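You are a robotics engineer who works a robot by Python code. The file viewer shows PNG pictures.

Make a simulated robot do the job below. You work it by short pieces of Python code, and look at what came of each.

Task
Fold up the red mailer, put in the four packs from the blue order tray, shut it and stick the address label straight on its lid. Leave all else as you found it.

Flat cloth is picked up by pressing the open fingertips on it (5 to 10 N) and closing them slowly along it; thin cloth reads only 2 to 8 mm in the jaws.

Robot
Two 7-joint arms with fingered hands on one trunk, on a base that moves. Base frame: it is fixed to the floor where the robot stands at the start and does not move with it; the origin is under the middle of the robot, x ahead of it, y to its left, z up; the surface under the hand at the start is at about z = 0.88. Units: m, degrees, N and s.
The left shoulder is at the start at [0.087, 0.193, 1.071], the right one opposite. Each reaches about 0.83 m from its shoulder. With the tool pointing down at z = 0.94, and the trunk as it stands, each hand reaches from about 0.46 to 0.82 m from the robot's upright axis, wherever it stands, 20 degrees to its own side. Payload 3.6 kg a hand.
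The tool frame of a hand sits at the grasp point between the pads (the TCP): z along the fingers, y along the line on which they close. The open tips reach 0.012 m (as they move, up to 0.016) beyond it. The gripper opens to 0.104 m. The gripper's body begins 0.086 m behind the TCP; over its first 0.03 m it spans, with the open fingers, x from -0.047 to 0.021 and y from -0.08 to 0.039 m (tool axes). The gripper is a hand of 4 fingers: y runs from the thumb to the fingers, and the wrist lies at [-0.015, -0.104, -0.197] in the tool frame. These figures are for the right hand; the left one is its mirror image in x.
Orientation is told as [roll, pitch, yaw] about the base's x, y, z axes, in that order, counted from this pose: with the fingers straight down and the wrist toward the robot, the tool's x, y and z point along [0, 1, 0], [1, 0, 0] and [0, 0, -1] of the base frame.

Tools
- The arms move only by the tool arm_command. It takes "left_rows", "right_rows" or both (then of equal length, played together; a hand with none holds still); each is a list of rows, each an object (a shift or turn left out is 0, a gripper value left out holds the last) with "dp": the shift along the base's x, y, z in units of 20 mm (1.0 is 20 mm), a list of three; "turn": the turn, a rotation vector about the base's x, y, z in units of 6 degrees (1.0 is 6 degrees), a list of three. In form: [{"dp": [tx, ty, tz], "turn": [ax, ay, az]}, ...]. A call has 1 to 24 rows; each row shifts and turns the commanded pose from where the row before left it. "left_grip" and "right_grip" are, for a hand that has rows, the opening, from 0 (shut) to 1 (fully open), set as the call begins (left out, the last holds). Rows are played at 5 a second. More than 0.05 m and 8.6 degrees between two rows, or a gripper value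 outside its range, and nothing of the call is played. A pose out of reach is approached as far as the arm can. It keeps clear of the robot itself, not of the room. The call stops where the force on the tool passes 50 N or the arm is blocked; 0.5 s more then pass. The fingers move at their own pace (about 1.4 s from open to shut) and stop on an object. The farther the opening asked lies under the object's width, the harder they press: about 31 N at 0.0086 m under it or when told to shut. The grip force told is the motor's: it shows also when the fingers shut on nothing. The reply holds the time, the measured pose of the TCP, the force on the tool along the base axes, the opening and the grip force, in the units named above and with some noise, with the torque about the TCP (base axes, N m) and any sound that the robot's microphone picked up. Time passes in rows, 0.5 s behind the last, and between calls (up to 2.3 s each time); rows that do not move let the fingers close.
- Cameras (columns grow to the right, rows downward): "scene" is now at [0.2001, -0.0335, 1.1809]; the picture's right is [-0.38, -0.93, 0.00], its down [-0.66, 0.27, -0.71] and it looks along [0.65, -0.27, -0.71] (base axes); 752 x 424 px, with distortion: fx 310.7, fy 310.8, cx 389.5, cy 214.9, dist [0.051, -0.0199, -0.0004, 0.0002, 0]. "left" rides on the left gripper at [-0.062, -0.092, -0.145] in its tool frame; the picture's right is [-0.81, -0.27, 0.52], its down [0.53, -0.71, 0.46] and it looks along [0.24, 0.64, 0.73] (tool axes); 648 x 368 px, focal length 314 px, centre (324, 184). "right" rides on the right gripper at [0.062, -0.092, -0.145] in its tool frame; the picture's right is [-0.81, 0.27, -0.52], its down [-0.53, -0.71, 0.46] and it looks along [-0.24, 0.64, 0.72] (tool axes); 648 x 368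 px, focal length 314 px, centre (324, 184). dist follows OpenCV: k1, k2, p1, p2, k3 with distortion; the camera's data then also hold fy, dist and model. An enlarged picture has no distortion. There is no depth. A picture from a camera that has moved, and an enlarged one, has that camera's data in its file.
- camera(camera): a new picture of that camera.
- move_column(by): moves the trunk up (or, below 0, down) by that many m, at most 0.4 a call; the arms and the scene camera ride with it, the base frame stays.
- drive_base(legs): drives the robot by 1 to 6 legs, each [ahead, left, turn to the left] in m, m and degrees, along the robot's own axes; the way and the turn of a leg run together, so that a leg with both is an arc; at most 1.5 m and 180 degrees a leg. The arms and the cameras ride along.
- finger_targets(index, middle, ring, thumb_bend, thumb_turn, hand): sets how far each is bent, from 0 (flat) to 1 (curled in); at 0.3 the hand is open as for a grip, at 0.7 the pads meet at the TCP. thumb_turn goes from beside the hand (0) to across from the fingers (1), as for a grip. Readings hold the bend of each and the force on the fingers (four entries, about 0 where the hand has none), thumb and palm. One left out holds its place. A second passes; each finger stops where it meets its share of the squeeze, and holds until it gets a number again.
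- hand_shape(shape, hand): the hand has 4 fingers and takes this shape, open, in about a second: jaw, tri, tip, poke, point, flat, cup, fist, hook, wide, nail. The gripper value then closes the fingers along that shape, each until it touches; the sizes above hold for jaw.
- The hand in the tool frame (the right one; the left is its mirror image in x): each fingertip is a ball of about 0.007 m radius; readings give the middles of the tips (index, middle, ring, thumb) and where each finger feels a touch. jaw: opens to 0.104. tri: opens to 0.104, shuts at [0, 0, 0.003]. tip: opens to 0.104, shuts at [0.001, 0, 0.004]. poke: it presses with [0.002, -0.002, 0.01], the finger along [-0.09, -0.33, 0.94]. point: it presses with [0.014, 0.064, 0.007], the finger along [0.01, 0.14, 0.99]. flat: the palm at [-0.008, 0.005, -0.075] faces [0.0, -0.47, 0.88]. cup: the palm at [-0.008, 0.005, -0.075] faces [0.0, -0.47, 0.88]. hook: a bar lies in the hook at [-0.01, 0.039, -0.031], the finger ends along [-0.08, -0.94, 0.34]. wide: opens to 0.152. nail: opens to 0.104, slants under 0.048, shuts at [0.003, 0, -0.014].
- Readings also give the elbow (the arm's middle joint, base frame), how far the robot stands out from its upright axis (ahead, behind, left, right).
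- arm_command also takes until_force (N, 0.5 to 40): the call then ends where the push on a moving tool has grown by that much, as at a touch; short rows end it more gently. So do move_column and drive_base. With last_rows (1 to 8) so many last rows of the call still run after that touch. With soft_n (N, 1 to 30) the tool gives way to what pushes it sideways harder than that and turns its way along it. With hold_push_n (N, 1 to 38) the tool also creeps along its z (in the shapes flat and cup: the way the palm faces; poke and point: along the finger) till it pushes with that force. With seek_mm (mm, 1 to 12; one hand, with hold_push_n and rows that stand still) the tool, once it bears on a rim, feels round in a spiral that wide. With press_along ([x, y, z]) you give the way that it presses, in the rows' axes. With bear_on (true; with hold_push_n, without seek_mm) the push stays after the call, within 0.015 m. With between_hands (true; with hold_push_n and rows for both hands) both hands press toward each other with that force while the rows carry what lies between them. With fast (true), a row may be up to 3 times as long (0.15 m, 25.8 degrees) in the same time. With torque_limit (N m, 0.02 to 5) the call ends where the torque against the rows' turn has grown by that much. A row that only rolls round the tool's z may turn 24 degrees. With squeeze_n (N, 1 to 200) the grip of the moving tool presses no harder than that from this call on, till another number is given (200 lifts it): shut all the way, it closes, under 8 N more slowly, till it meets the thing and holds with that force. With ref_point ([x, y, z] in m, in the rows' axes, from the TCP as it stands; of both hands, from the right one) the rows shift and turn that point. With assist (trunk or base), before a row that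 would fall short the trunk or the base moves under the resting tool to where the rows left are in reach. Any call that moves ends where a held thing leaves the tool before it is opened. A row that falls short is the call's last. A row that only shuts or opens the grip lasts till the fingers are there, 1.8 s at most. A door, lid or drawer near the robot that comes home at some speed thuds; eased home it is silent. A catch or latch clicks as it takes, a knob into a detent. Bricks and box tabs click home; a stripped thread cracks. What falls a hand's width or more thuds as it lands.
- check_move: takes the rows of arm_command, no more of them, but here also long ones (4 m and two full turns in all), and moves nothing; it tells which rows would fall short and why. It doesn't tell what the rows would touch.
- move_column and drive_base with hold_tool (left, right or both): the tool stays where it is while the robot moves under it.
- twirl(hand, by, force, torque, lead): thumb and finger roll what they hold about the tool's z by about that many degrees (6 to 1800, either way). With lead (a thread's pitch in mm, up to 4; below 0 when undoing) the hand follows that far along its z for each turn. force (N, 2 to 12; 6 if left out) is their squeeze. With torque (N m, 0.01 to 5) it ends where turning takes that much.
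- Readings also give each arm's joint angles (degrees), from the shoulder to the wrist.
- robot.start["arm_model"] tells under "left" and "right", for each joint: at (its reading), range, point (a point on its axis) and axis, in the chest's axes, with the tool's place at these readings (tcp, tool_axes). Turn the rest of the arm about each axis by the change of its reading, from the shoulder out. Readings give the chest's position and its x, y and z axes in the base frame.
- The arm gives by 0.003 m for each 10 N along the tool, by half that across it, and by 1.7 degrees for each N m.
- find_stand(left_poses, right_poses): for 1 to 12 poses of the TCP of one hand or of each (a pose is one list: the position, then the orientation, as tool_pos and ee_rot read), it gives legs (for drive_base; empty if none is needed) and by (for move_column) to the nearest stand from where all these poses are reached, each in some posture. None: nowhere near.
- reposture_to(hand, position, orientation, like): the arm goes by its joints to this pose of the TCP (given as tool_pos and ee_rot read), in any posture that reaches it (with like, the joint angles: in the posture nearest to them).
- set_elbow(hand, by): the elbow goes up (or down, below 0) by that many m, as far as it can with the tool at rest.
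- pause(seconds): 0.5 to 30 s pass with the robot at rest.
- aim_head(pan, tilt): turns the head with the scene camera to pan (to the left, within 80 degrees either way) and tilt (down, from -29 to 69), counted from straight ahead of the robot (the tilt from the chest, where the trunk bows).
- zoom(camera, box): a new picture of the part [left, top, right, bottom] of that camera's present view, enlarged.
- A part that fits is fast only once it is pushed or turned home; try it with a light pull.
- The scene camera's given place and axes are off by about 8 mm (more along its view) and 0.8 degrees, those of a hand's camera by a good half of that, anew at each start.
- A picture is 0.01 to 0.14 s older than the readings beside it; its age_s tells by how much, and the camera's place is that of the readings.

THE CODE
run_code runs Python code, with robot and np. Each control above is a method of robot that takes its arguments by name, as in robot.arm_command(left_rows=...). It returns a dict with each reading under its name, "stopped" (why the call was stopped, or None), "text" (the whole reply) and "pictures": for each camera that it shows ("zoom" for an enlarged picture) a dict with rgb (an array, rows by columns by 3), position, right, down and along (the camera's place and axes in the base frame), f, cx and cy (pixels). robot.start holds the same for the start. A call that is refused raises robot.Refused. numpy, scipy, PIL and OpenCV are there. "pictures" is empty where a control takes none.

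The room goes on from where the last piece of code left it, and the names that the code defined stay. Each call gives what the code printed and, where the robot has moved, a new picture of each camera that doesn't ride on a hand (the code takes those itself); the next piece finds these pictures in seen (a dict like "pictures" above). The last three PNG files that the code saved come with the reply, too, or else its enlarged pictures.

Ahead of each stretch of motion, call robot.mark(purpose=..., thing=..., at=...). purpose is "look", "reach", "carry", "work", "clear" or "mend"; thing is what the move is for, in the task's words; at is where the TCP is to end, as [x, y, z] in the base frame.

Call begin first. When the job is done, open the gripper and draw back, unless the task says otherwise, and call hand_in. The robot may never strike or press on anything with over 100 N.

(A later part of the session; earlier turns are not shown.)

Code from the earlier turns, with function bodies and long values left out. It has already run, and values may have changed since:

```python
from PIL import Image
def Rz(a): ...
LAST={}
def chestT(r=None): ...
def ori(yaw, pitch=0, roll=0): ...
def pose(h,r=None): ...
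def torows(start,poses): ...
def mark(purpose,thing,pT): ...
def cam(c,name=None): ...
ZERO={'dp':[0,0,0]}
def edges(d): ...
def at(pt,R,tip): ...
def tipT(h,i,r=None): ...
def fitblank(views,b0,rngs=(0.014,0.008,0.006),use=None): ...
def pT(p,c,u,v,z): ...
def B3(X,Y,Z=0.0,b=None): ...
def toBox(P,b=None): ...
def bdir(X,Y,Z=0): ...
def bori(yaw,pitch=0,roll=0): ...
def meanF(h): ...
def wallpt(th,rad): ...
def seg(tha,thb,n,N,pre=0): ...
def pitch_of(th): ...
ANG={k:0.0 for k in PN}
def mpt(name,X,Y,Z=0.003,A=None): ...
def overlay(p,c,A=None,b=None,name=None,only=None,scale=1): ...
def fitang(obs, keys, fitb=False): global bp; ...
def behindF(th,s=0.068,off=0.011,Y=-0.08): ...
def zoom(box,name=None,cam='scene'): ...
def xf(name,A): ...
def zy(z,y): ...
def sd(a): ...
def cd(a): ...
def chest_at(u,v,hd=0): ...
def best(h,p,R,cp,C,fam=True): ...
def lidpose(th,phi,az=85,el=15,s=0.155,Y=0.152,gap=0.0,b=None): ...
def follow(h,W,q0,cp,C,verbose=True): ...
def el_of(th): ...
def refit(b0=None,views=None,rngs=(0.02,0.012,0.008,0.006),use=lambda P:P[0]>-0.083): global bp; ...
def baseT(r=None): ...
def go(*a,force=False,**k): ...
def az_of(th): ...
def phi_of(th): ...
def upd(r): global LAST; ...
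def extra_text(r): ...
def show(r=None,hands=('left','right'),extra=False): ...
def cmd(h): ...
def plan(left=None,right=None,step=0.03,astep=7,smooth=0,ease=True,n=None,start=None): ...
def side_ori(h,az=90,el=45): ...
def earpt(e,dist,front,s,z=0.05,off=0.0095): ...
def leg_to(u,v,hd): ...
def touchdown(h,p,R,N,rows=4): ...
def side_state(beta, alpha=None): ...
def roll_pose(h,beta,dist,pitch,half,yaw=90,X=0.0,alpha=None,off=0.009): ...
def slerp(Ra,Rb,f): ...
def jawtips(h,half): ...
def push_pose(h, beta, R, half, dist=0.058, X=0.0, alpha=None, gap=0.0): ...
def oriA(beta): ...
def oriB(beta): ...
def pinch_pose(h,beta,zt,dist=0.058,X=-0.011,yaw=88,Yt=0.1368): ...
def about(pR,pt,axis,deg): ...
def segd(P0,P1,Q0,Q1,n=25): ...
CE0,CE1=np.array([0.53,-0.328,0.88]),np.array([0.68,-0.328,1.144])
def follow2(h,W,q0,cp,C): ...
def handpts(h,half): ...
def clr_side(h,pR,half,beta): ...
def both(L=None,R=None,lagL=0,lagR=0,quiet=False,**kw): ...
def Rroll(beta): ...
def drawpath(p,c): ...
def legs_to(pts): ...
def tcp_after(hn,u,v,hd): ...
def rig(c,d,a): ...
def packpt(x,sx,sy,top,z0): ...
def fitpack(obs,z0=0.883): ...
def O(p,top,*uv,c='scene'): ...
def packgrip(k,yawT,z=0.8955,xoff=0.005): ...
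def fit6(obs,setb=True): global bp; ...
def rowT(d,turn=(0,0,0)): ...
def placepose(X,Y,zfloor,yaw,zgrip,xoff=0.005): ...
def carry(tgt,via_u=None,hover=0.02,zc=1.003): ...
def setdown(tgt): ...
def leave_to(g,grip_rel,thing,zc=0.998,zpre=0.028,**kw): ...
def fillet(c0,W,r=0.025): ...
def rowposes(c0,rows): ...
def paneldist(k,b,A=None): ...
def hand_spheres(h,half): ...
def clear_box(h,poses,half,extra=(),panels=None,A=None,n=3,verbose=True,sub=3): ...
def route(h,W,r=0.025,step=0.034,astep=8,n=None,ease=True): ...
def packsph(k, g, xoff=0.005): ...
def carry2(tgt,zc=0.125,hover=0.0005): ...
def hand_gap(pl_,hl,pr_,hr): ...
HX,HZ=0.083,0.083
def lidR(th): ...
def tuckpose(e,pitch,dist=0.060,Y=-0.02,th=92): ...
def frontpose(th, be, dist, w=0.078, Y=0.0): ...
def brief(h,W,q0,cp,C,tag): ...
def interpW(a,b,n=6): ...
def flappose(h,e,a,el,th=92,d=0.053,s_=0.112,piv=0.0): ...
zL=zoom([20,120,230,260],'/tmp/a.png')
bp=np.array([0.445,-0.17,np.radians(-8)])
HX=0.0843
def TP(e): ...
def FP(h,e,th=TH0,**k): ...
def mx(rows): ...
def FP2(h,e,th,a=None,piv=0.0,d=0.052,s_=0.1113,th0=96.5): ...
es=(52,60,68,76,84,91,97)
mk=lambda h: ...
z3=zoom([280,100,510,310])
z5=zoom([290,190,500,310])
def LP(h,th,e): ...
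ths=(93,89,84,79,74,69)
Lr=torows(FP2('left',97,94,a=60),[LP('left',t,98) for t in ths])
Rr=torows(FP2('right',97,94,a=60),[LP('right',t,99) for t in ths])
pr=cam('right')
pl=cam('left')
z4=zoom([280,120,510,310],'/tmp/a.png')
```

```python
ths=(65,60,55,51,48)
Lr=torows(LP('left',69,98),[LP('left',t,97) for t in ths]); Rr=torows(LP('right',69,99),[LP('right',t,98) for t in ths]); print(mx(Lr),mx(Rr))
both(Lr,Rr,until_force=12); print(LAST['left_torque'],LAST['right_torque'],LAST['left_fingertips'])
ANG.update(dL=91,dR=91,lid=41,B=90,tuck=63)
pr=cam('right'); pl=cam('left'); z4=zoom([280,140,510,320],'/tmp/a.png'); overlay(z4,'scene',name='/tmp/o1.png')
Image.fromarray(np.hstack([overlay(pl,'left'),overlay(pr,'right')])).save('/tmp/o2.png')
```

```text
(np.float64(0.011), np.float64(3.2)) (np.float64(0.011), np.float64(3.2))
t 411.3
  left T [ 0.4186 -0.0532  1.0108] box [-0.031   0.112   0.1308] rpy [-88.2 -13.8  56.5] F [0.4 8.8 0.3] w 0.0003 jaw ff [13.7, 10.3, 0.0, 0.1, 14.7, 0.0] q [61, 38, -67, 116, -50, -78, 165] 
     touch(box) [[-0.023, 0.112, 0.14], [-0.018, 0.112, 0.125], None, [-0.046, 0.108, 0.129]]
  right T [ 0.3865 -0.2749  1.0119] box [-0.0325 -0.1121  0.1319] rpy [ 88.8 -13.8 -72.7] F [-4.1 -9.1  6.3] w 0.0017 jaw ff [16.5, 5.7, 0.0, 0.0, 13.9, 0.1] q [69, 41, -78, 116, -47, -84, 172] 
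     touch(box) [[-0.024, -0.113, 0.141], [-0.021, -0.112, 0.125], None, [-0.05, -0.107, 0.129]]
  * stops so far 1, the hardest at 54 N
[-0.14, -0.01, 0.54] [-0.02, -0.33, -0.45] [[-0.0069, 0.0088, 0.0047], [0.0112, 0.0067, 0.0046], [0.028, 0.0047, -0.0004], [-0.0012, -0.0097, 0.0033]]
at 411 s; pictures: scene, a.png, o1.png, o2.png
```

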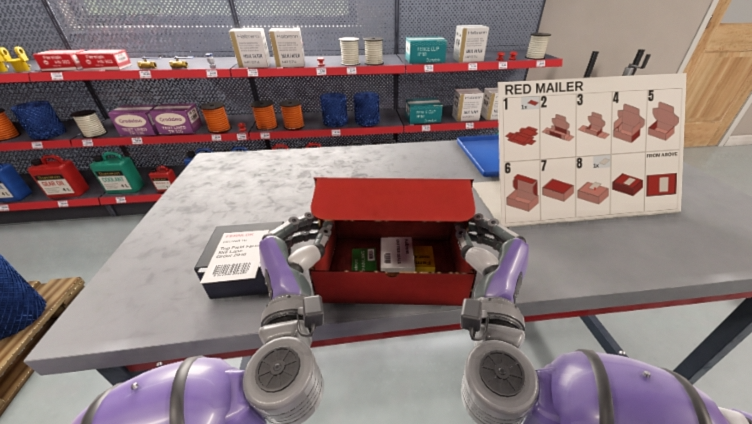

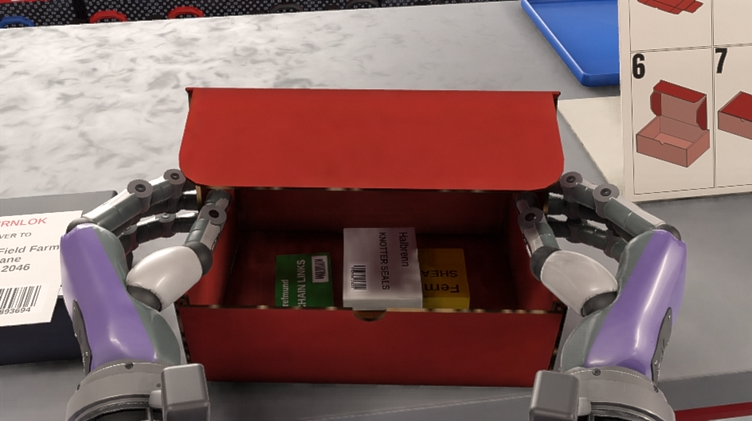

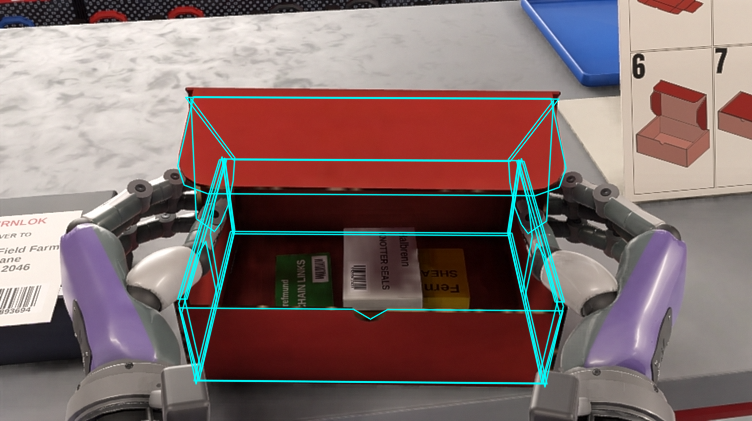

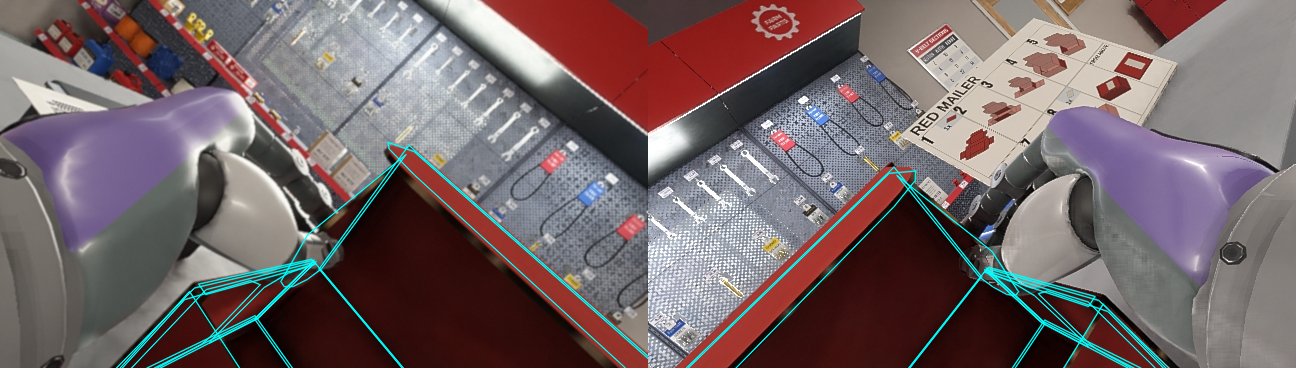

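```python
HX=0.082; ANG.update(lid=35,tuck=64,dL=88,dR=88)
cr,cl=pose('right'),pose('left')
f1,s1,p1=frontpose(56,64,0.052,w=0.084,Y=-0.004); print(s1,p1,toBox(f1[0]))
hov=(f1[0]+[0,0,0.028],f1[1])
WR=[(cr[0]+bdir(-0.012,0.002,0),cr[1]),(B3(-0.085,-0.112,0.134),slerp(cr[1],f1[1],0.04)),(B3(-0.145,-0.10,0.17),slerp(cr[1],f1[1],0.35)),(B3(-0.125,-0.05,0.25),slerp(cr[1],f1[1],0.75)),(hov[0]+bdir(-0.025,-0.003,0.012),slerp(cr[1],f1[1],0.97)),hov]
lp=(np.array([0.335,0.087,0.957]),ori(0,-80))
WL=[(cl[0]+bdir(-0.012,-0.002,0),cl[1]),(B3(-0.085,0.112,0.134),slerp(cl[1],lp[1],0.04)),(B3(-0.14,0.16,0.125),slerp(cl[1],lp[1],0.45)),(lp[0]+[-0.015,-0.02,0.012],slerp(cl[1],lp[1],0.88)),lp]
def route2(WL,WR,r=0.02,step=0.032,n0=None):
    n=n0 or max(len(route(h,W,r=r,step=step)[0]) for h,W in (('left',WL),('right',WR)) if W)
    while True:
        o={h:route(h,W,r=r,step=step,n=n) for h,W in (('left',WL),('right',WR)) if W}
        if max(mx(v[0])[1] for v in o.values())<8.5: return o
        n+=1
o=route2(WL,WR); Lr,PL=o['left']; Rr,PR=o['right']; print(len(Lr))
for th in (51,59):
    A=dict(ANG); A['lid']=90-th
    clear_box('right',PR,0.023,A=A); clear_box('left',PL,0.023,A=A)
cp,C=chestT(); qR=follow('right',WR,LAST['right_joint angles'],cp,C)[-1]; qL=follow('left',WL,LAST['left_joint angles'],cp,C)[-1]
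print(robot.check_move(left_rows=Lr[:24],right_rows=Rr[:24])['text'])
```

```text
0.12308293600044311 18.176737956328942 [-0.01859261 -0.004       0.20622073]
17
 clear: 1:dR/i 2 2:dR/i 2 3:dR/m 15 4:tuck/i 26 5:tuck/i 24 6:tuck/i 23 7:tuck/i 22 8:tuck/i 18 9:tuck/i 18 10:tuck/m 19 11:tuck/m 24 12:tuck/r 32 13:tuck/r 39 14:tuck/m 33 15:tuck/m 25 16:lid/m 16 17:lid/m 16
 clear: 1:dL/i 3 2:dL/i 3 3:dL/i 8 4:dL/i 24 5:F/thb 35 6:F/thb 37 7:F/thb 40 8:F/thb 46 9:F/thb 51 10:F/thb 57 11:F/thb 63 12:F/thb 69 13:F/thb 78 14:F/thb 87 15:oL/thb 97 16:oL/i 103 17:oL/i 107
 clear: 1:dR/i 2 2:dR/i 4 3:dR/i 21 4:dR/i 36 5:dR/i 48 6:tuck/i 49 7:tuck/i 45 8:tuck/i 37 9:tuck/i2 30 10:tuck/i 26 11:tuck/i 26 12:tuck/m 27 13:tuck/m 22 14:tuck/m 16 15:tuck/m 12 16:tuck/m 2 17:lid/i -4
 clear: 1:dL/i 2 2:dL/i 2 3:dL/i 13 4:sL/r 29 5:F/thb 35 6:F/thb 37 7:F/thb 40 8:F/thb 46 9:F/thb 51 10:F/thb 57 11:F/thb 63 12:F/thb 69 13:F/thb 78 14:F/thb 87 15:oL/thb 97 16:oL/i 103 17:oL/i 107
[ 0.375 -0.271  1.012] err 0.0mm 0.0 m 7 [ 58  39 -65 118 -52 -78 165] el [-0.01 -0.48  0.97] wr [ 0.16 -0.24  0.98]
[ 0.335 -0.268  1.014] err 0.0mm 0.0 m16 [ 48  41 -58 128 -52 -76 155] el [-0.05 -0.48  0.96] wr [ 0.11 -0.24  0.99]
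[ 0.277 -0.248  1.05 ] err 50.0mm 1.7 m 3 [ 67  53 -56 141  -1 -76 123] el [-0.01 -0.53  1.04] wr [ 0.12 -0.28  1.11]
[ 0.303 -0.201  1.13 ] err 0.0mm 0.0 m14 [ 112   38  -58  123   65 -101   91] el [ 0.11 -0.49  1.18] wr [ 0.18 -0.24  1.32]
[ 0.39  -0.169  1.126] err 0.0mm 0.0 m15 [ 124   17  -72   78   75 -100   60] el [ 0.16 -0.39  1.24] wr [ 0.34 -0.18  1.34]
[ 0.415 -0.17   1.114] err 0.0mm 0.0 m19 [126  13 -77  66  77 -96  52] el [ 0.17 -0.36  1.25] wr [ 0.38 -0.18  1.33]
[ 0.406 -0.054  1.011] err 0.0mm 0.0 m12 [ 52  35 -58 118 -54 -73 160] el [0.08 0.24 0.95] wr [ 0.19 -0.03  0.98]
[ 0.365 -0.046  1.014] err 0.0mm 0.0 m18 [ 43  35 -53 126 -59 -73 153] el [0.04 0.24 0.93] wr [ 0.15 -0.02  0.98]
[0.317 0.009 1.005] err 0.0mm 0.0 m12 [ 34  45 -55 132 -74 -77 132] el [-0.    0.3   0.96] wr [0.1  0.02 0.96]
[0.32  0.067 0.969] err 0.0mm 0.0 m21 [ 30  54 -56 123 -88 -77 120] el [-0.01  0.33  0.99] wr [0.11 0.08 0.9 ]
[0.335 0.087 0.957] err 0.0mm 0.0 m26 [ 30  55 -54 118 -90 -75 117] el [-0.01  0.34  0.99] wr [0.12 0.1  0.89]
right hand would fall short: row 5, 6, 7, 8, 9, 10, 11 (row 5: joint 4 at its end (1 is at the shoulder); short by 0.009 m and 3.0 degrees; another posture of the arm reaches the last pose; with assist the robot looks for a place from which the rows are in reach)
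left fingertips at the last pose, as now bent (base frame): [[0.345, -0.058, 0.964], [0.35, -0.042, 0.961], [0.351, -0.024, 0.961], [0.342, -0.05, 0.945]]
right fingertips at the last pose, as now bent (base frame): [[0.331, -0.309, 1.104], [0.319, -0.324, 1.107], [0.31, -0.337, 1.112], [0.313, -0.306, 1.112]]
at 411 s; pictures: scene
```

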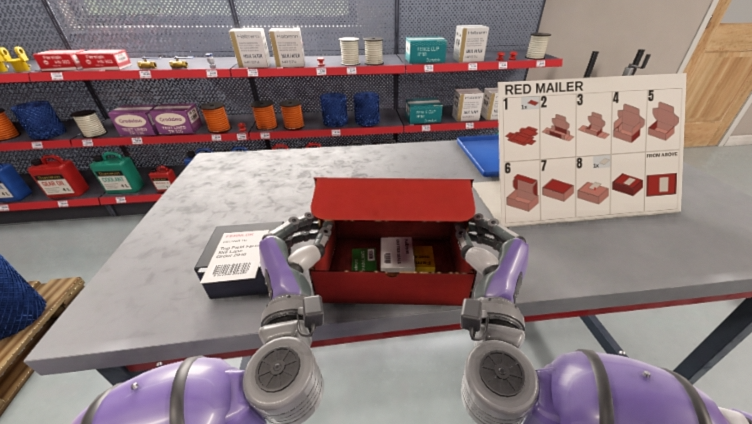

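```python
WG=0.076; gF=(WG/2-0.0075)/0.052
f1,s1,p1=frontpose(57,64,0.052,w=WG,Y=-0.004); print(gF,s1,p1,toBox(f1[0]))
hov=(f1[0]+bdir(0.004,0,0.036),slerp(f1[1],bori(0,0),0.3))
WR=[(cr[0]+bdir(-0.010,0.001,0),cr[1]),(B3(-0.068,-0.122,0.133),slerp(cr[1],f1[1],0.03)),(B3(-0.07,-0.175,0.145),slerp(cr[1],f1[1],0.15)),(B3(-0.055,-0.17,0.235),slerp(cr[1],f1[1],0.5)),(B3(-0.028,-0.10,0.262),slerp(cr[1],f1[1],0.82)),hov]
WL=[(cl[0]+bdir(-0.012,-0.001,0),cl[1]),(B3(-0.078,0.114,0.134),slerp(cl[1],lp[1],0.04)),(B3(-0.125,0.17,0.125),slerp(cl[1],lp[1],0.45)),(lp[0]+[-0.008,-0.02,0.012],slerp(cl[1],lp[1],0.88)),lp]
o=route2(WL,WR); Lr,PL=o['left']; Rr,PR=o['right']; print(len(Lr))
for th in (51,61):
    A=dict(ANG); A['lid']=90-th
    clear_box('right',PR,0.038,A=A); clear_box('left',PL,0.024,A=A)
cp,C=chestT(); qR=follow('right',WR,LAST['right_joint angles'],cp,C)[-1]
print(robot.check_move(left_rows=Lr[:24],right_rows=Rr[:24])['text'])
print([ (pT(zL,'scene',*uv,0.951)).round(3)[:2].tolist() for uv in ((290,98),(513,77),(405,306),(118,340),(483,229),(514,219))])
```

```text
0.5865384615384616 0.1335547939892849 14.329740958155439 [-0.01956192 -0.004       0.21243409]
16
 clear: 1:dR/i 19 2:dR/i 26 3:dR/thb 27 4:dR/thb 33 5:dR/thb 41 6:tuck/thb 35 7:tuck/thb 35 8:tuck/thb 37 9:tuck/thb 40 10:tuck/thb 40 11:tuck/thb 41 12:lid/m 42 13:lid/m 43 14:lid/m 43 15:lid/m 42 16:lid/m 42
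 clear: 1:dL/i 4 2:dL/i 5 3:dL/i 12 4:dL/i 27 5:F/thb 31 6:F/thb 31 7:F/thb 35 8:F/thb 42 9:F/thb 49 10:F/thb 56 11:F/thb 64 12:F/thb 73 13:F/thb 83 14:oL/thb 93 15:oL/i 102 16:oL/i 107
 clear: 1:dR/i 18 2:dR/i 25 3:sR/thb 36 4:sR/thb 46 5:dR/thb 48 6:dR/thb 50 7:tuck/thb 46 8:tuck/thb 42 9:tuck/thb 35 10:tuck/thb 26 11:tuck/thb 24 12:lid/m 23 13:tuck/m 21 14:tuck/m 17 15:lid/m 15 16:lid/m 15
 clear: 1:dL/i 4 2:dL/i 5 3:dL/i 19 4:F/thb 32 5:F/thb 31 6:F/thb 31 7:F/thb 35 8:F/thb 42 9:F/thb 49 10:F/thb 56 11:F/thb 64 12:F/thb 73 13:F/thb 83 14:oL/thb 93 15:oL/i 102 16:oL/i 107
[ 0.377 -0.273  1.012] err 0.0mm 0.0 m 7 [ 58  39 -65 118 -52 -78 165] el [-0.01 -0.48  0.97] wr [ 0.16 -0.24  0.98]
[ 0.35  -0.28   1.013] err 0.0mm 0.0 m14 [ 49  41 -56 125 -52 -74 158] el [-0.04 -0.48  0.96] wr [ 0.13 -0.25  0.99]
[ 0.341 -0.332  1.025] err 0.0mm 0.0 m11 [ 45  56 -45 133 -32 -63 148] el [-0.08 -0.54  1.01] wr [ 0.12 -0.33  1.03]
[ 0.356 -0.329  1.115] err 0.0mm 0.0 m15 [ 87  62 -46 129  42 -71  96] el [-0.01 -0.57  1.12] wr [ 0.17 -0.37  1.23]
[ 0.393 -0.264  1.142] err 0.0mm 0.0 m21 [115  37 -61  98  65 -94  66] el [ 0.11 -0.48  1.2 ] wr [ 0.28 -0.3   1.34]
[ 0.418 -0.17   1.128] err 0.0mm 0.0 m18 [124  15 -73  75  69 -97  56] el [ 0.17 -0.38  1.24] wr [ 0.35 -0.18  1.34]
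every row is in reach
left fingertips at the last pose, as now bent (base frame): [[0.345, -0.058, 0.963], [0.35, -0.042, 0.961], [0.352, -0.024, 0.961], [0.342, -0.05, 0.945]]
right fingertips at the last pose, as now bent (base frame): [[0.335, -0.311, 1.119], [0.322, -0.326, 1.122], [0.313, -0.338, 1.127], [0.316, -0.308, 1.125]]
[[0.492, 0.131], [0.492, 0.052], [0.375, 0.052], [0.376, 0.13], [0.406, 0.039], [0.409, 0.03]]
at 411 s; pictures: scene
```

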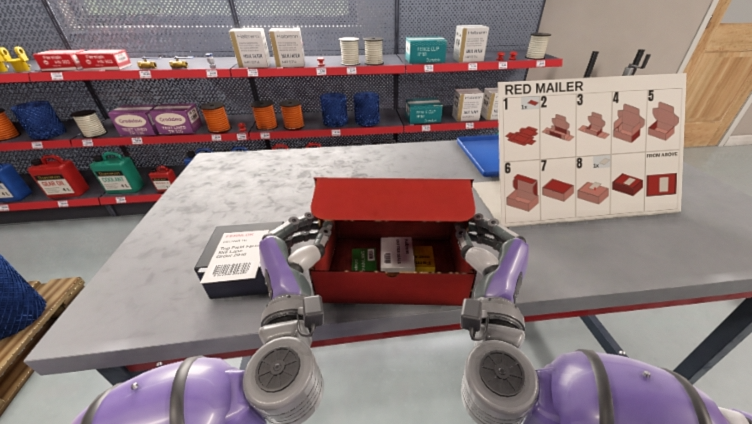

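```python
def route(h,W,r=0.025,step=0.034,astep=8,n=None,ease=True,c0=None):
    c0=c0 or OVR.get(h) or cmd(h); rows=plan(**{h:fillet(c0,W,r)},step=step,astep=astep,n=n,ease=ease,start={h:c0})[h+'_rows']; return rows,[c0]+rowposes(c0,rows)
HX=0.0843; OVR={'left':LP('left',48,97),'right':LP('right',48,98)}; HX=0.082
print({h:(toBox(OVR[h][0])-toBox(pose(h)[0])).round(4) for h in OVR})
lp=(np.array([0.335,0.091,0.955]),ori(0,-80)); WL[-1]=lp
o=route2(WL,WR); OVR={}; Lr,PL=o['left']; Rr,PR=o['right']
mark('reach','lid and tuck flap of the red mailer',hov[0])
both([ZERO]+Lr,[ZERO]+Rr,left_grip=0.42,right_grip=float(gF))
ANG.update(lid=33)
pr=cam('right','/tmp/r.png'); pl=cam('left','/tmp/l.png'); z4=zoom([280,120,510,320],'/tmp/a.png')
```

```text
{'left': array([-0.0007, -0.0023,  0.0005]), 'right': array([ 0.0009,  0.0033, -0.0005])}
t 416.7
  left T [0.3366 0.0898 0.951 ] box [-0.1318  0.2425  0.071 ] rpy [ -1.9 -79.6   1.8] F [-0.1 -0.8 -0.7] w 0.0423 jaw ff [0.0, 0.0, 0.0, 0.0, 0.0, 0.1] q [48, 60, -77, 117, -84, -87, 120] 
  right T [ 0.4179 -0.1729  1.1301] box [-0.0154 -0.0067  0.2501] rpy [-0.1 10.  -8.3] F [-0.5  1.1  2.8] w 0.0603 jaw ff [1.6, 1.2, 0.0, 0.0, 0.1, 0.1] q [126, 16, -76, 76, 72, -95, 58] 
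     touch(box) [[0.023, 0.003, 0.232], [0.018, -0.022, 0.233], None, None]
  * stops so far 1, the hardest at 54 N
at 417 s; pictures: scene, r.png, l.png, a.png
```

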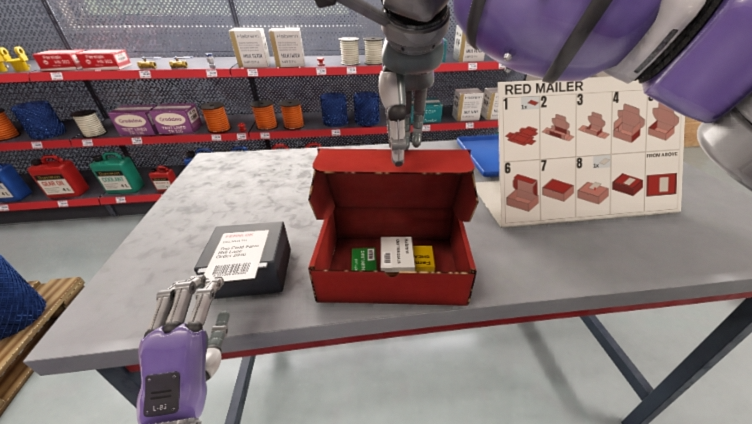

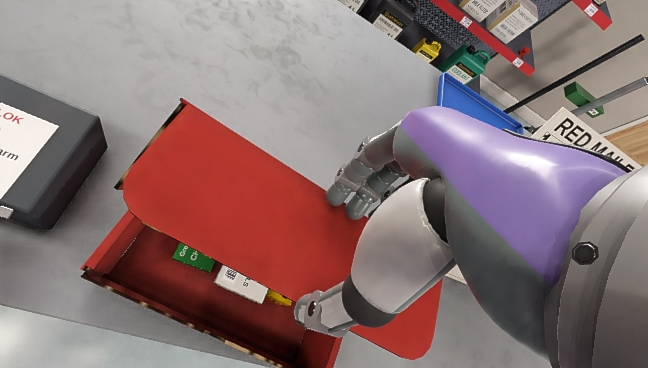

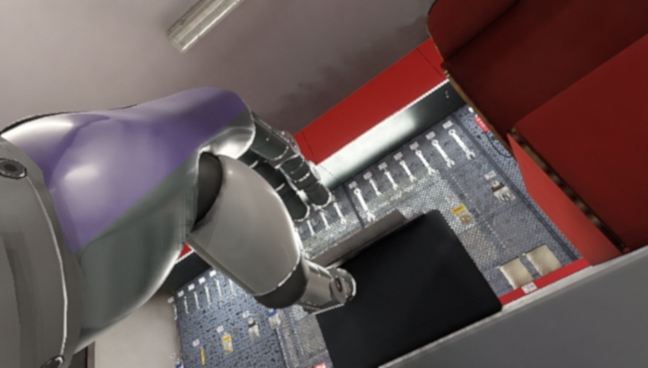

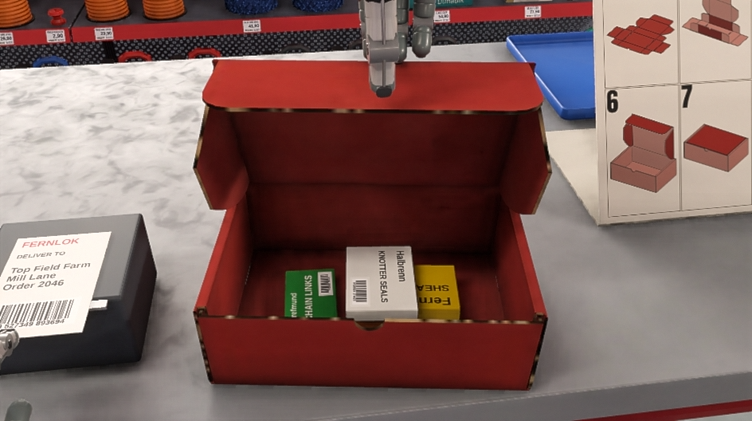

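```python
za=zoom([295,170,375,250],'/tmp/a.png'); zb=zoom([415,170,495,250],'/tmp/b.png'); z5=zoom([290,130,500,310])
fitang([(z4,'scene','floor',-.083,.126,0,210,383),(z4,'scene','floor',-.083,-.126,0,531,389),(z4,'scene','F',-.163,.123,0,195,317),(z4,'scene','F',-.163,-.123,0,545,320),
   (z4,'scene','lid',.322,.1145,0,213,59),(z4,'scene','lid',.322,-.1145,0,534,63),(pr,'right','lid',.322,.1145,0,183,99),(pr,'right','dL',.288,.186,0,116,188),(pr,'right','F',-.163,.123,0,81,270),
   (z4,'scene','dL',.288,.186,0,194,165),(z4,'scene','dR',.288,-.186,0,551,170),(z4,'scene','dL',.232,.186,0,211,208),(z4,'scene','dR',.232,-.186,0,535,213),
   (z4,'scene','tuck',.398,.09,.0015,215,110),(z4,'scene','tuck',.398,-.09,.0015,528,113)],['lid','F','dL','dR','tuck'],fitb=True)
overlay(z5,'scene',name='/tmp/o1.png')
```

```text
blank [ 0.4364 -0.1685] -9.14
{'lid': np.float64(22.2), 'F': np.float64(88.7), 'dL': np.float64(83.2), 'dR': np.float64(81.4), 'tuck': np.float64(65.8)} res [-0.2  0.1 -1.9  1.3  0.9 -2.5 -2.3  0.   0.  -0.3 -0.3 -0.3  0.3 -0.1
 -0.2  0.2  1.6  2.8 -0.1  1.4  0.3  1.8 -0.1  0.1 -0.   0.6  4.5 -1.1
 -6.  -0.4]
at 417 s; pictures: a.png, b.png, o1.png
```

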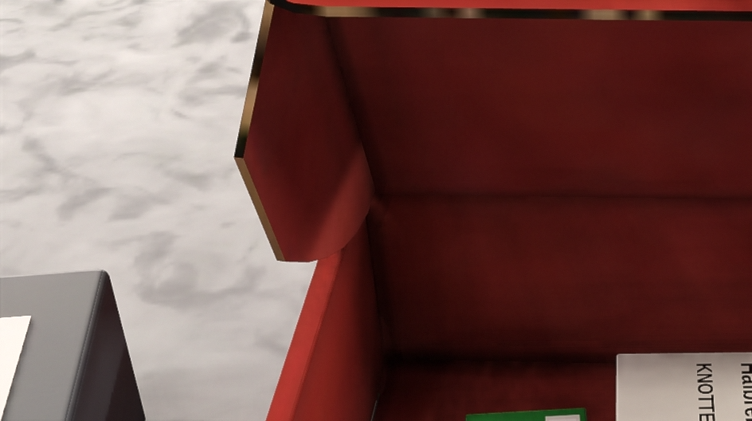

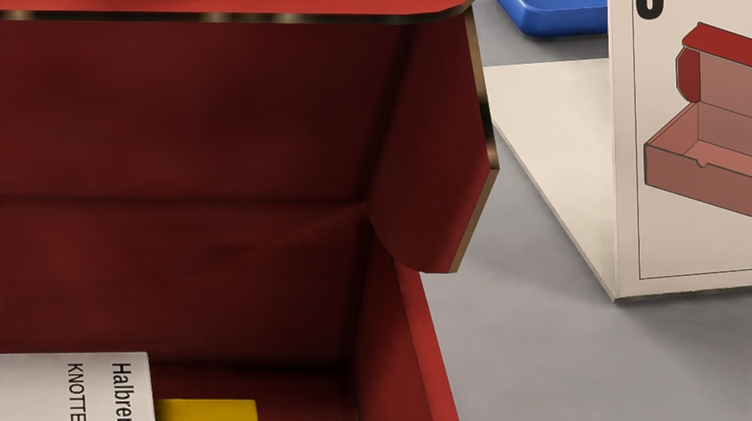

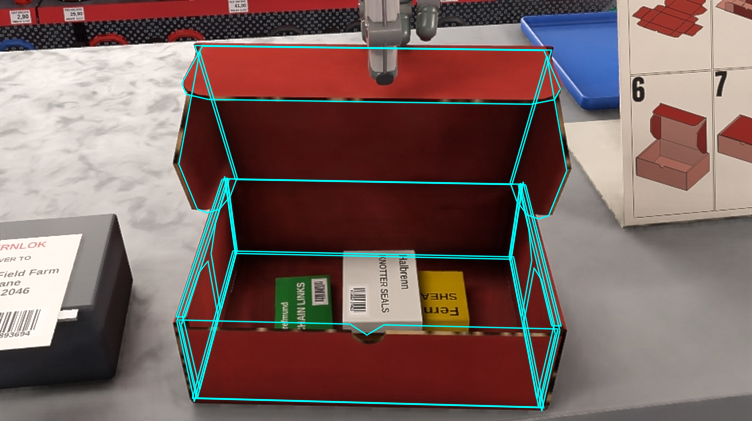

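```python
bp=np.array([0.4352,-0.1685,np.radians(-8.6)])
seq=[(65,70,0.06),(61,80,0.056),(56,87,0.053),(51,91,0.052),(46,95,0.052)]
FW=[frontpose(t,b_,d_,w=WG,Y=-0.004) for t,b_,d_ in seq]; print([(toBox(f[0][0]).round(3).tolist(),round(f[1],3),round(f[2])) for f in FW])
Rr=plan(right=[f[0] for f in FW],step=0.008,astep=4,ease=False)['right_rows']; print(len(Rr))
mark('work','lid of the red mailer',frontpose(26,104,0.052,w=WG)[0][0])
both(None,Rr,until_force=9); print(LAST['right_torque'])
pr=cam('right','/tmp/r.png'); z4=zoom([280,140,510,320],'/tmp/a.png')
```

```text
[([-0.008, -0.004, 0.227], np.float64(0.144), 10), ([-0.013, -0.004, 0.211], np.float64(0.133), 6), ([-0.019, -0.004, 0.197], np.float64(0.125), 3), ([-0.025, -0.004, 0.184], np.float64(0.121), -2), ([-0.032, -0.004, 0.172], np.float64(0.118), -7)]
11
   STOP: stopped in row 2 (right hand): the force on the tool changed by as much as was asked; the commanded pose now lies on the row's line, as far along as the tool got
t 417.8
  left T [0.3366 0.0901 0.951 ] box [-0.1361  0.2409  0.071 ] rpy [ -2.5 -79.5   2.4] F [-0.2 -0.8 -0.7] w 0.0423 jaw ff [0.0, 0.1, 0.1, 0.0, 0.0, 0.0] q [48, 60, -77, 117, -84, -87, 120] 
  right T [ 0.4198 -0.1707  1.1282] box [-0.0149 -0.0045  0.2482] rpy [ 0.   9.4 -8.3] F [0.4 0.8 1.7] w 0.062 jaw ff [0.0, 1.7, 0.1, 0.0, 0.0, 0.0] q [126, 16, -76, 76, 71, -94, 58] 
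     touch(box) [None, [0.019, -0.012, 0.229], None, None]
  * stops so far 1, the hardest at 54 N
[-0.02, -0.09, 0.02]
at 418 s; pictures: scene, r.png, a.png
```

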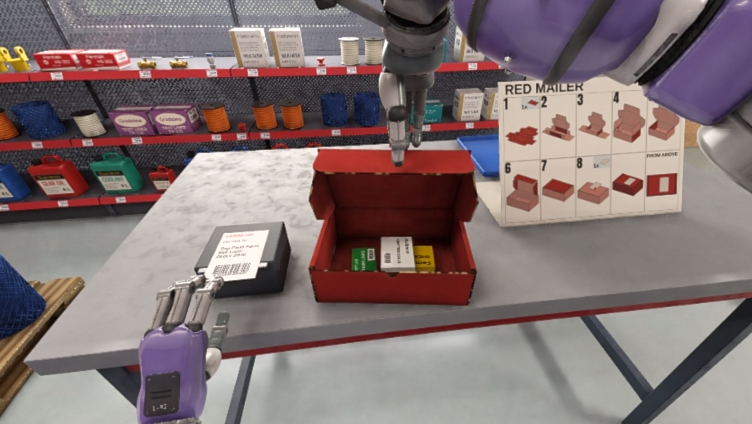

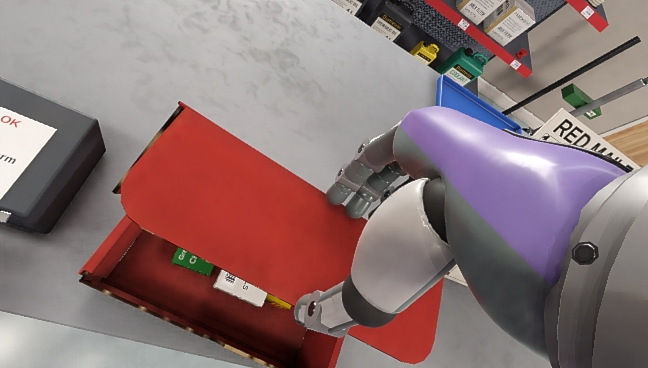

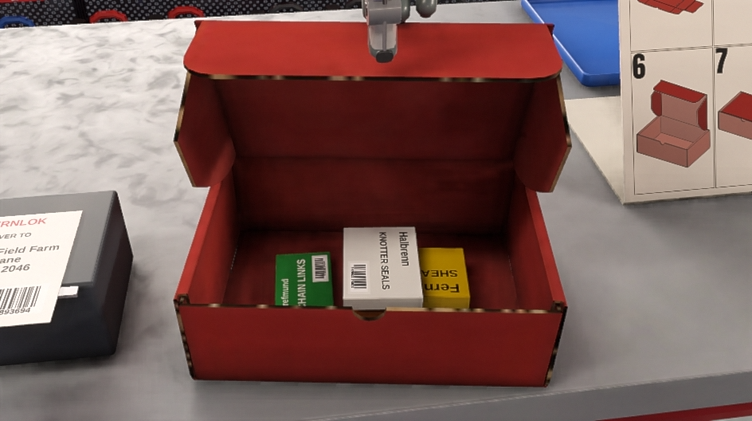

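```python
c0=cmd('right'); FT=np.array([0,0.038,0.004])
W0=[at(B3(0.026,-0.004,0.2455),c0[1],FT),at(B3(0.05,-0.004,0.243),bori(0,14),FT)]
seq=[(72,69,0.06),(67,77,0.057),(62,83,0.054),(57,88,0.052),(52,92,0.052)]
FW=[frontpose(t,b_,d_,w=WG,Y=-0.004) for t,b_,d_ in seq]; print([(toBox(f[0][0]).round(3).tolist(),round(f[1],3),round(f[2])) for f in FW])
Rr=plan(right=W0+[f[0] for f in FW],step=0.009,astep=4,ease=False)['right_rows']; print(len(Rr))
both(None,Rr,until_force=9); print(LAST['right_torque'])
pr=cam('right','/tmp/r.png'); z4=zoom([280,140,510,320],'/tmp/a.png')
```

```text
[([0.011, -0.004, 0.237], np.float64(0.144), 18), ([0.0, -0.004, 0.223], np.float64(0.136), 12), ([-0.008, -0.004, 0.21], np.float64(0.129), 9), ([-0.015, -0.004, 0.197], np.float64(0.123), 5), ([-0.023, -0.004, 0.186], np.float64(0.12), -1)]
13
   STOP: stopped in row 11 (right hand): the force on the tool changed by as much as was asked; the commanded pose now lies on the row's line, as far along as the tool got
t 422.1
  left T [0.3366 0.0899 0.9507] box [-0.1362  0.2408  0.0707] rpy [ -2.5 -79.5   2.4] F [ 0.5  0.2 -0.3] w 0.0423 jaw ff [0.0, 0.1, 0.1, 0.0, 0.0, 0.0] q [48, 60, -77, 116, -84, -87, 120] 
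  right T [ 0.4253 -0.1727  1.093 ] box [-0.0092 -0.0056  0.213 ] rpy [ 0.   8.2 -8.5] F [1.4 0.8 1.9] w 0.0609 jaw ff [1.0, 1.7, 0.1, 0.0, 1.2, 0.0] q [121, 17, -78, 79, 67, -91, 60] 
     touch(box) [[0.021, 0.0, 0.201], [0.023, -0.016, 0.2], None, [-0.047, -0.006, 0.209]]
  * stops so far 1, the hardest at 54 N
[0.03, -0.01, 0.03]
at 422 s; pictures: scene, r.png, a.png
```

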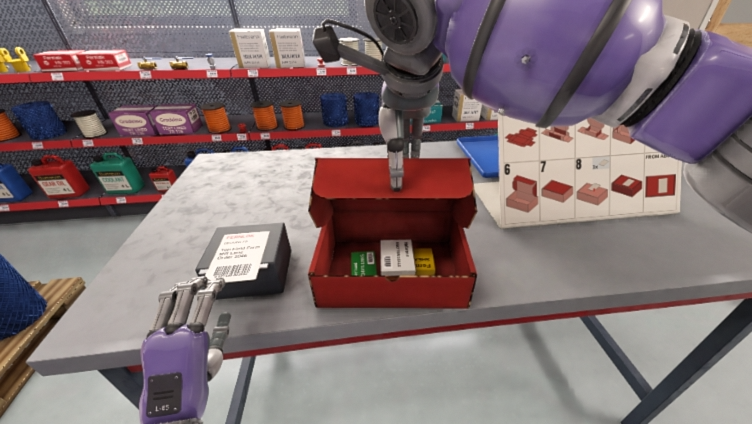

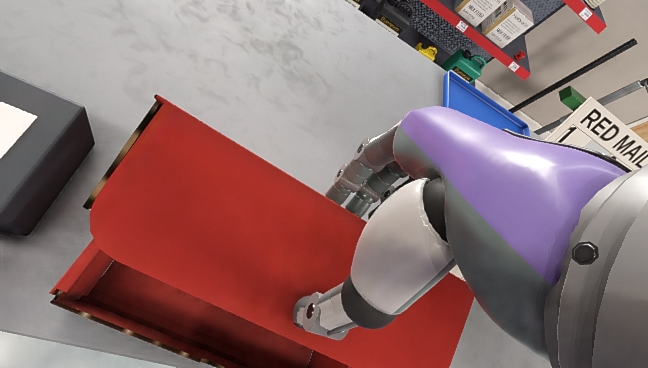

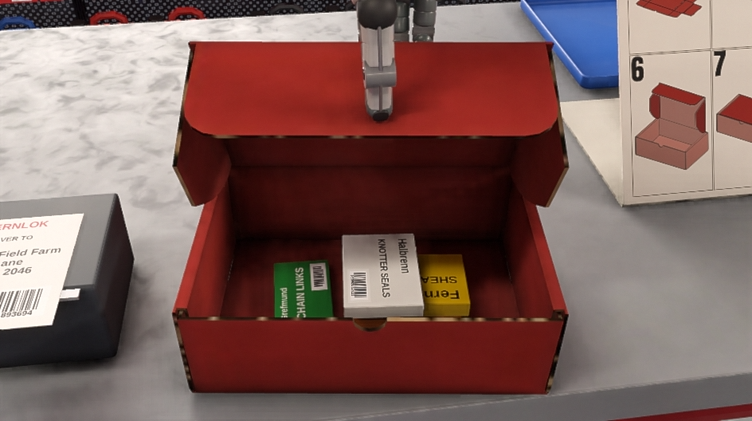

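```python
ANG.update(F=86)
fitang([(z4,'scene','floor',-.083,.126,0,190,391),(z4,'scene','floor',-.083,-.126,0,550,395),(z4,'scene','floor',.080,.118,.003,238,238),(z4,'scene','floor',.080,-.118,.003,505,240),
   (z4,'scene','lid',.322,.1145,0,189,42),(z4,'scene','lid',.322,-.1145,0,552,44),(pr,'right','lid',.322,.1145,0,157,95),(pr,'right','dL',.288,.186,0,84,207),(pr,'right','F',-.163,.123,0,50,293),
   (z4,'scene','dL',.288,.186,0,173,166),(z4,'scene','dR',.288,-.186,0,568,168),(z4,'scene','dL',.232,.186,0,192,205),(z4,'scene','dR',.232,-.186,0,549,206),
   (z4,'scene','F',-.163,.123,0,175,318),(z4,'scene','F',-.163,-.123,0,566,321)],['lid','F','dL','dR'],fitb=True)
WC=0.062; gC=(WC/2-0.0075)/0.052
def cornerpose(h,th,e,s_,d,w=WC,lag=20,out=0.0):
    s=1 if h=='left' else -1; t=np.array([-cd(th),0,sd(th)]); n=np.array([sd(th),0,cd(th)]); Yv=np.array([0,s,0.]); H=np.array([HX,0,HZ])
    dn=-d*sd(e)+0.0085*cd(e); dy=0.1145+d*cd(e)+0.0085*sd(e)
    T=H+s_*t+dn*n+dy*Yv; up_=0.0085-dn; inw=np.sqrt(w*w-up_*up_); y=(up_*n-inw*Yv)/w; z=(-inw*n-up_*Yv)/w
    z=z*cd(lag)-t*sd(lag); Rb=zy(z,y)
    return at(B3(*(T+y*w/2+Yv*out+n*out*0.5)),Rz(np.degrees(bp[2]))@Rb,[0,0,0.0035])
CS=[(69,84,0.122,0.042,24),(68,97,0.122,0.042,24),(60,98,0.116,0.04,20),(52,98,0.110,0.038,16),(44,97,0.106,0.034,12),(36,94,0.106,0.03,8),(28,92,0.108,0.026,5)]
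cp,C=chestT()
for h in ('left','right'):
    W=[cornerpose(h,t,e,s_,d,lag=lg) for t,e,s_,d,lg in CS]
    q=follow(h,interpW(pose(h),cornerpose(h,69,84,0.122,0.042,lag=24,out=0.03),8),LAST[h+'_joint angles'],cp,C,verbose=False)[-1]
    _=follow(h,W,q,cp,C)
for t,e,s_,d,lg in CS:
    A=dict(ANG); A.update(lid=90-t,dL=e,dR=e,tuck=66); w=cornerpose('right',t,e,s_,d,lag=lg); b=np.array([toBox(w[0]+w[1]@np.array(x)) for _,x,_ in hand_spheres('right',WC/2)]); rr=np.array([r for *_,r in hand_spheres('right',WC/2)]); nm=[x[0] for x in hand_spheres('right',WC/2)]
    print(t,[(k,nm[int(np.argmin(paneldist(k,b,A)-rr))],round(1000*(paneldist(k,b,A)-rr).min())) for k in ('lid','dR','sR','tuck')],hand_gap(cornerpose('left',t,e,s_,d,lag=lg),WC/2,w,WC/2))
```

```text
blank [ 0.4285 -0.1651] -8.34
{'lid': np.float64(25.7), 'F': np.float64(88.9), 'dL': np.float64(84.5), 'dR': np.float64(81.8)} res [-0.8  0.7 -2.8  1.4 -0.9  0.1 -1.3  0.6 -0.7 -0.4 -1.  -0.1  0.7  0.5
  0.8 -0.6  2.1  3.  -0.7  0.4  0.2  1.  -0.5  0.1  0.1  1.2 -0.5 -1.9
 -3.5 -0.9]
[ 0.469 -0.059  1.073] err 0.0mm 0.0 m29 [111  32 -90  41 -17  72 143] el [0.22 0.2  1.17] wr [0.5  0.15 1.15]
[ 0.465 -0.066  1.072] err 0.0mm 0.0 m29 [111  37 -91  50 -15  64 143] el [0.21 0.22 1.17] wr [0.49 0.15 1.14]
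[ 0.454 -0.067  1.057] err 0.0mm 0.0 m37 [108  36 -89  50 -14  67 135] el [0.21 0.22 1.16] wr [0.49 0.15 1.12]
[ 0.446 -0.067  1.042] err 0.0mm 0.0 m44 [106  35 -87  47 -13  71 126] el [0.21 0.22 1.15] wr [0.49 0.14 1.1 ]
[ 0.441 -0.067  1.029] err 0.0mm 0.0 m37 [105  31 -87  40 -15  78 120] el [0.22 0.19 1.14] wr [0.5  0.14 1.1 ]
[ 0.434 -0.066  1.019] err 0.0mm 0.0 m31 [106  28 -87  36 -18  84 114] el [0.22 0.18 1.14] wr [0.5  0.13 1.1 ]
[ 0.426 -0.065  1.009] err 0.0mm 0.0 m32 [106  29 -87  39 -22  83 109] el [0.22 0.18 1.14] wr [0.5  0.12 1.1 ]
[ 0.437 -0.279  1.073] err 0.0mm 0.0 m33 [ 93  27 -36  46 115 -82 -21] el [ 0.13 -0.45  1.1 ] wr [ 0.41 -0.49  1.15]
[ 0.435 -0.27   1.072] err 0.0mm 0.0 m38 [ 88  28 -33  54 113 -77 -17] el [ 0.11 -0.45  1.08] wr [ 0.4  -0.48  1.14]
[ 0.425 -0.267  1.057] err 0.0mm 0.0 m36 [ 86  27 -29  53 113 -79 -26] el [ 0.11 -0.45  1.07] wr [ 0.4  -0.48  1.12]
[ 0.417 -0.265  1.042] err 0.0mm 0.0 m32 [ 84  25 -27  51 113 -83 -35] el [ 0.11 -0.44  1.06] wr [ 0.4  -0.48  1.1 ]
[ 0.412 -0.263  1.029] err 0.0mm 0.0 m26 [ 87  23 -27  45 112 -89 -44] el [ 0.12 -0.43  1.07] wr [ 0.41 -0.48  1.1 ]
[ 0.405 -0.262  1.019] err 0.0mm 0.0 m22 [ 89  22 -29  41 111 -93 -52] el [ 0.13 -0.42  1.08] wr [ 0.42 -0.47  1.1 ]
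[ 0.398 -0.26   1.009] err 0.0mm 0.0 m21 [ 89  22 -31  44 110 -94 -57] el [ 0.13 -0.42  1.08] wr [ 0.42 -0.46  1.1 ]
69 [('lid', 'i', -1), ('dR', 'thb', 0), ('sR', 'r', 89), ('tuck', 'i', 25)] (np.float64(0.161), 'i', 'i')
68 [('lid', 'i', -1), ('dR', 'thb', 0), ('sR', 'thb', 87), ('tuck', 'i', 25)] (np.float64(0.147), 'i', 'i')
60 [('lid', 'i', -1), ('dR', 'thb', 0), ('sR', 'thb', 70), ('tuck', 'i', 30)] (np.float64(0.141), 'i', 'i')
52 [('lid', 'i', -1), ('dR', 'thb', 0), ('sR', 'thb', 53), ('tuck', 'i', 36)] (np.float64(0.138), 'i', 'i')
44 [('lid', 'i', -1), ('dR', 'thb', 0), ('sR', 'thb', 39), ('tuck', 'i', 40)] (np.float64(0.132), 'i', 'i')
36 [('lid', 'i', -1), ('dR', 'thb', 0), ('sR', 'thb', 28), ('tuck', 'i', 40)] (np.float64(0.13), 'i', 'i')
28 [('lid', 'i', -1), ('dR', 'thb', 0), ('sR', 'thb', 18), ('tuck', 'i', 38)] (np.float64(0.126), 'i', 'i')
at 422 s; pictures: none, as the robot has not moved
```

```python
def clear_room(h,poses,half,extra=()):
    S_=hand_spheres(h,half)+list(extra); T=np.array([t for _,t,_ in S_],float); rr=np.array([r for *_,r in S_]); out={}
    PP=[poses[0]]+[(a[0]+(b[0]-a[0])*f,slerp(a[1],b[1],f)) for a,b in zip(poses[:-1],poses[1:]) for f in (0.5,1)]
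    bx={'disp':([0.404,0.026,0.88],[0.515,0.148,0.951]),'label':([0.375,0.052,0.95],[0.492,0.131,0.952]),'table':([0.328,-1.07,0.84],[1.01,0.37,0.88])}
    for i,(p,R) in enumerate(PP):
        P=p+T@R.T
        ds={k:np.linalg.norm(np.maximum(0,np.maximum(np.array(a)-P,P-np.array(b))),axis=1)-rr for k,(a,b) in bx.items()}
        e=(CE1-CE0); L_=np.linalg.norm(e); e=e/L_; f=np.clip((P-CE0)@e,0,L_); Q=CE0+f[:,None]*e; Q[:,1]=np.clip(P[:,1],-0.75,-0.328); ds['card']=np.linalg.norm(P-Q,axis=1)-rr
        for k,d in ds.items():
            j=d.argmin()
            if k not in out or d[j]<out[k][0]: out[k]=(round(float(d[j]),3),i/2,S_[j][0])
    print(' room',h,out)
ANG.update(lid=20,dL=80,dR=80,tuck=65)
pre={h:cornerpose(h,72,80,0.122,0.042,lag=24,out=0.028) for h in ('left','right')}; cin={h:cornerpose(h,71,80,0.122,0.042,lag=24,out=0.005) for h in ('left','right')}
cr,cl=cmd('right'),cmd('left')
WR=[(cr[0]+bdir(0.018,-0.012,0.038),cr[1]),(B3(0.025,-0.09,0.262),slerp(cr[1],pre['right'][1],0.3)),(B3(0.03,-0.165,0.235),slerp(cr[1],pre['right'][1],0.72)),pre['right'],cin['right']]
WL=[(cl[0]+[-0.003,-0.005,0.07],slerp(cl[1],pre['left'][1],0.12)),(B3(-0.06,0.205,0.195),slerp(cl[1],pre['left'][1],0.5)),(B3(0.015,0.175,0.208),slerp(cl[1],pre['left'][1],0.88)),pre['left'],cin['left']]
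o=route2(WL,WR,step=0.03); Lr,PL=o['left']; Rr,PR=o['right']; print(len(Lr))
for th in (68,73):
    A=dict(ANG); A['lid']=90-th; clear_box('right',PR,WC/2,A=A); clear_box('left',PL,WC/2,A=A)
clear_room('left',PL,WC/2); clear_room('right',PR,WC/2)
CW={h:[cornerpose(h,t,e,s_,d,lag=lg) for t,e,s_,d,lg in CS] for h in ('left','right')}
clear_room('left',CW['left'],WC/2); clear_room('right',CW['right'],WC/2)
print(robot.check_move(left_rows=Lr+torows(cin['left'],CW['left'][1::2]),right_rows=Rr+torows(cin['right'],CW['right'][1::2]))['text'])
```

```text
17
 clear: 1:lid/r -8 2:tuck/thb -6 3:tuck/thb 5 4:tuck/thb 14 5:tuck/thb 17 6:tuck/thb 19 7:tuck/thb 17 8:tuck/thb 16 9:tuck/thb 18 10:lid/i 26 11:lid/i 26 12:lid/i 29 13:lid/i 28 14:lid/i 25 15:lid/i 21 16:lid/i 12 17:dR/thb 7
 clear: 1:oL/i 108 2:oL/i 112 3:oL/thb 111 4:dL/i 108 5:dL/i 96 6:dL/i 85 7:dL/i 77 8:dL/i 71 9:dL/i 64 10:dL/i 56 11:dL/i 48 12:dL/i 42 13:dL/i 36 14:dL/i 27 15:lid/i 19 16:lid/i 14 17:dL/thb 7
 clear: 1:tuck/thb2 -9 2:lid/m -8 3:tuck/thb -5 4:tuck/thb 4 5:tuck/thb 8 6:tuck/thb 10 7:tuck/thb 8 8:tuck/thb 7 9:tuck/thb 13 10:lid/i 12 11:lid/i 14 12:lid/i 18 13:dR/i 18 14:lid/i 14 15:lid/i 10 16:lid/i 1 17:lid/i -3
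 clear: 1:oL/i 108 2:oL/i 112 3:oL/thb 111 4:oL/thb 108 5:dL/i 99 6:dL/i 87 7:dL/i 77 8:dL/i 69 9:dL/i 62 10:dL/i 54 11:dL/i 47 12:dL/i 40 13:dL/i 33 14:dL/i 25 15:dL/i 11 16:lid/i 3 17:lid/i -3
 room left {'disp': (0.058, 0.0, 'm'), 'label': (0.033, 0.0, 'm'), 'table': (0.033, 0.0, 'thb'), 'card': (0.273, 17.0, 'r')}
 room right {'disp': (0.231, 0.0, 'i'), 'label': (0.253, 0.0, 'i'), 'table': (0.175, 17.0, 'r'), 'card': (0.112, 16.0, 'r3')}
 room left {'disp': (0.068, 6.0, 'thb2'), 'label': (0.083, 6.0, 'thb3'), 'table': (0.104, 6.0, 'thb'), 'card': (0.26, 6.0, 'r2')}
 room right {'disp': (0.261, 6.0, 'i'), 'label': (0.286, 6.0, 'i'), 'table': (0.104, 6.0, 'thb'), 'card': (0.122, 0.0, 'r3')}
left hand would fall short: row 16 (row 16: the arm is stretched; short by 0.006 m and 1.0 degrees; another posture of the arm reaches the last pose; with assist the robot looks for a place from which the rows are in reach)
left fingertips at the last pose, as now bent (base frame): [[0.367, -0.249, 1.034], [0.381, -0.254, 1.026], [0.396, -0.26, 1.021], [0.377, -0.199, 1.002]]
right fingertips at the last pose, as now bent (base frame): [[0.299, -0.37, 1.035], [0.312, -0.378, 1.026], [0.324, -0.39, 1.022], [0.248, -0.412, 0.994]]
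at 422 s; pictures: scene
```

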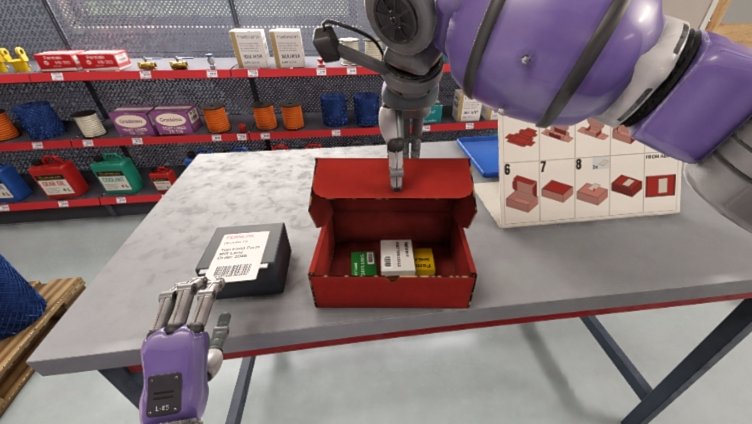

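```python
import inspect
print(bp, ANG)
print(CS)
p=cam('scene','s.png'); p2=cam('right','r.png'); p3=cam('left','l.png')
```

```text
[ 0.42847955 -0.16514365 -0.1455637 ] {'floor': 0.0, 'F': np.float64(88.85785342793167), 'B': 90, 'lid': 20, 'tuck': 65, 'eFL': 90, 'eBL': 90, 'oL': 90, 'sL': 90, 'iL': 90, 'dL': 80, 'eFR': 90, 'eBR': 90, 'oR': 90, 'sR': 90, 'iR': 90, 'dR': 80}
[(69, 84, 0.122, 0.042, 24), (68, 97, 0.122, 0.042, 24), (60, 98, 0.116, 0.04, 20), (52, 98, 0.11, 0.038, 16), (44, 97, 0.106, 0.034, 12), (36, 94, 0.106, 0.03, 8), (28, 92, 0.108, 0.026, 5)]
at 422 s; pictures: s.png, r.png, l.png
```

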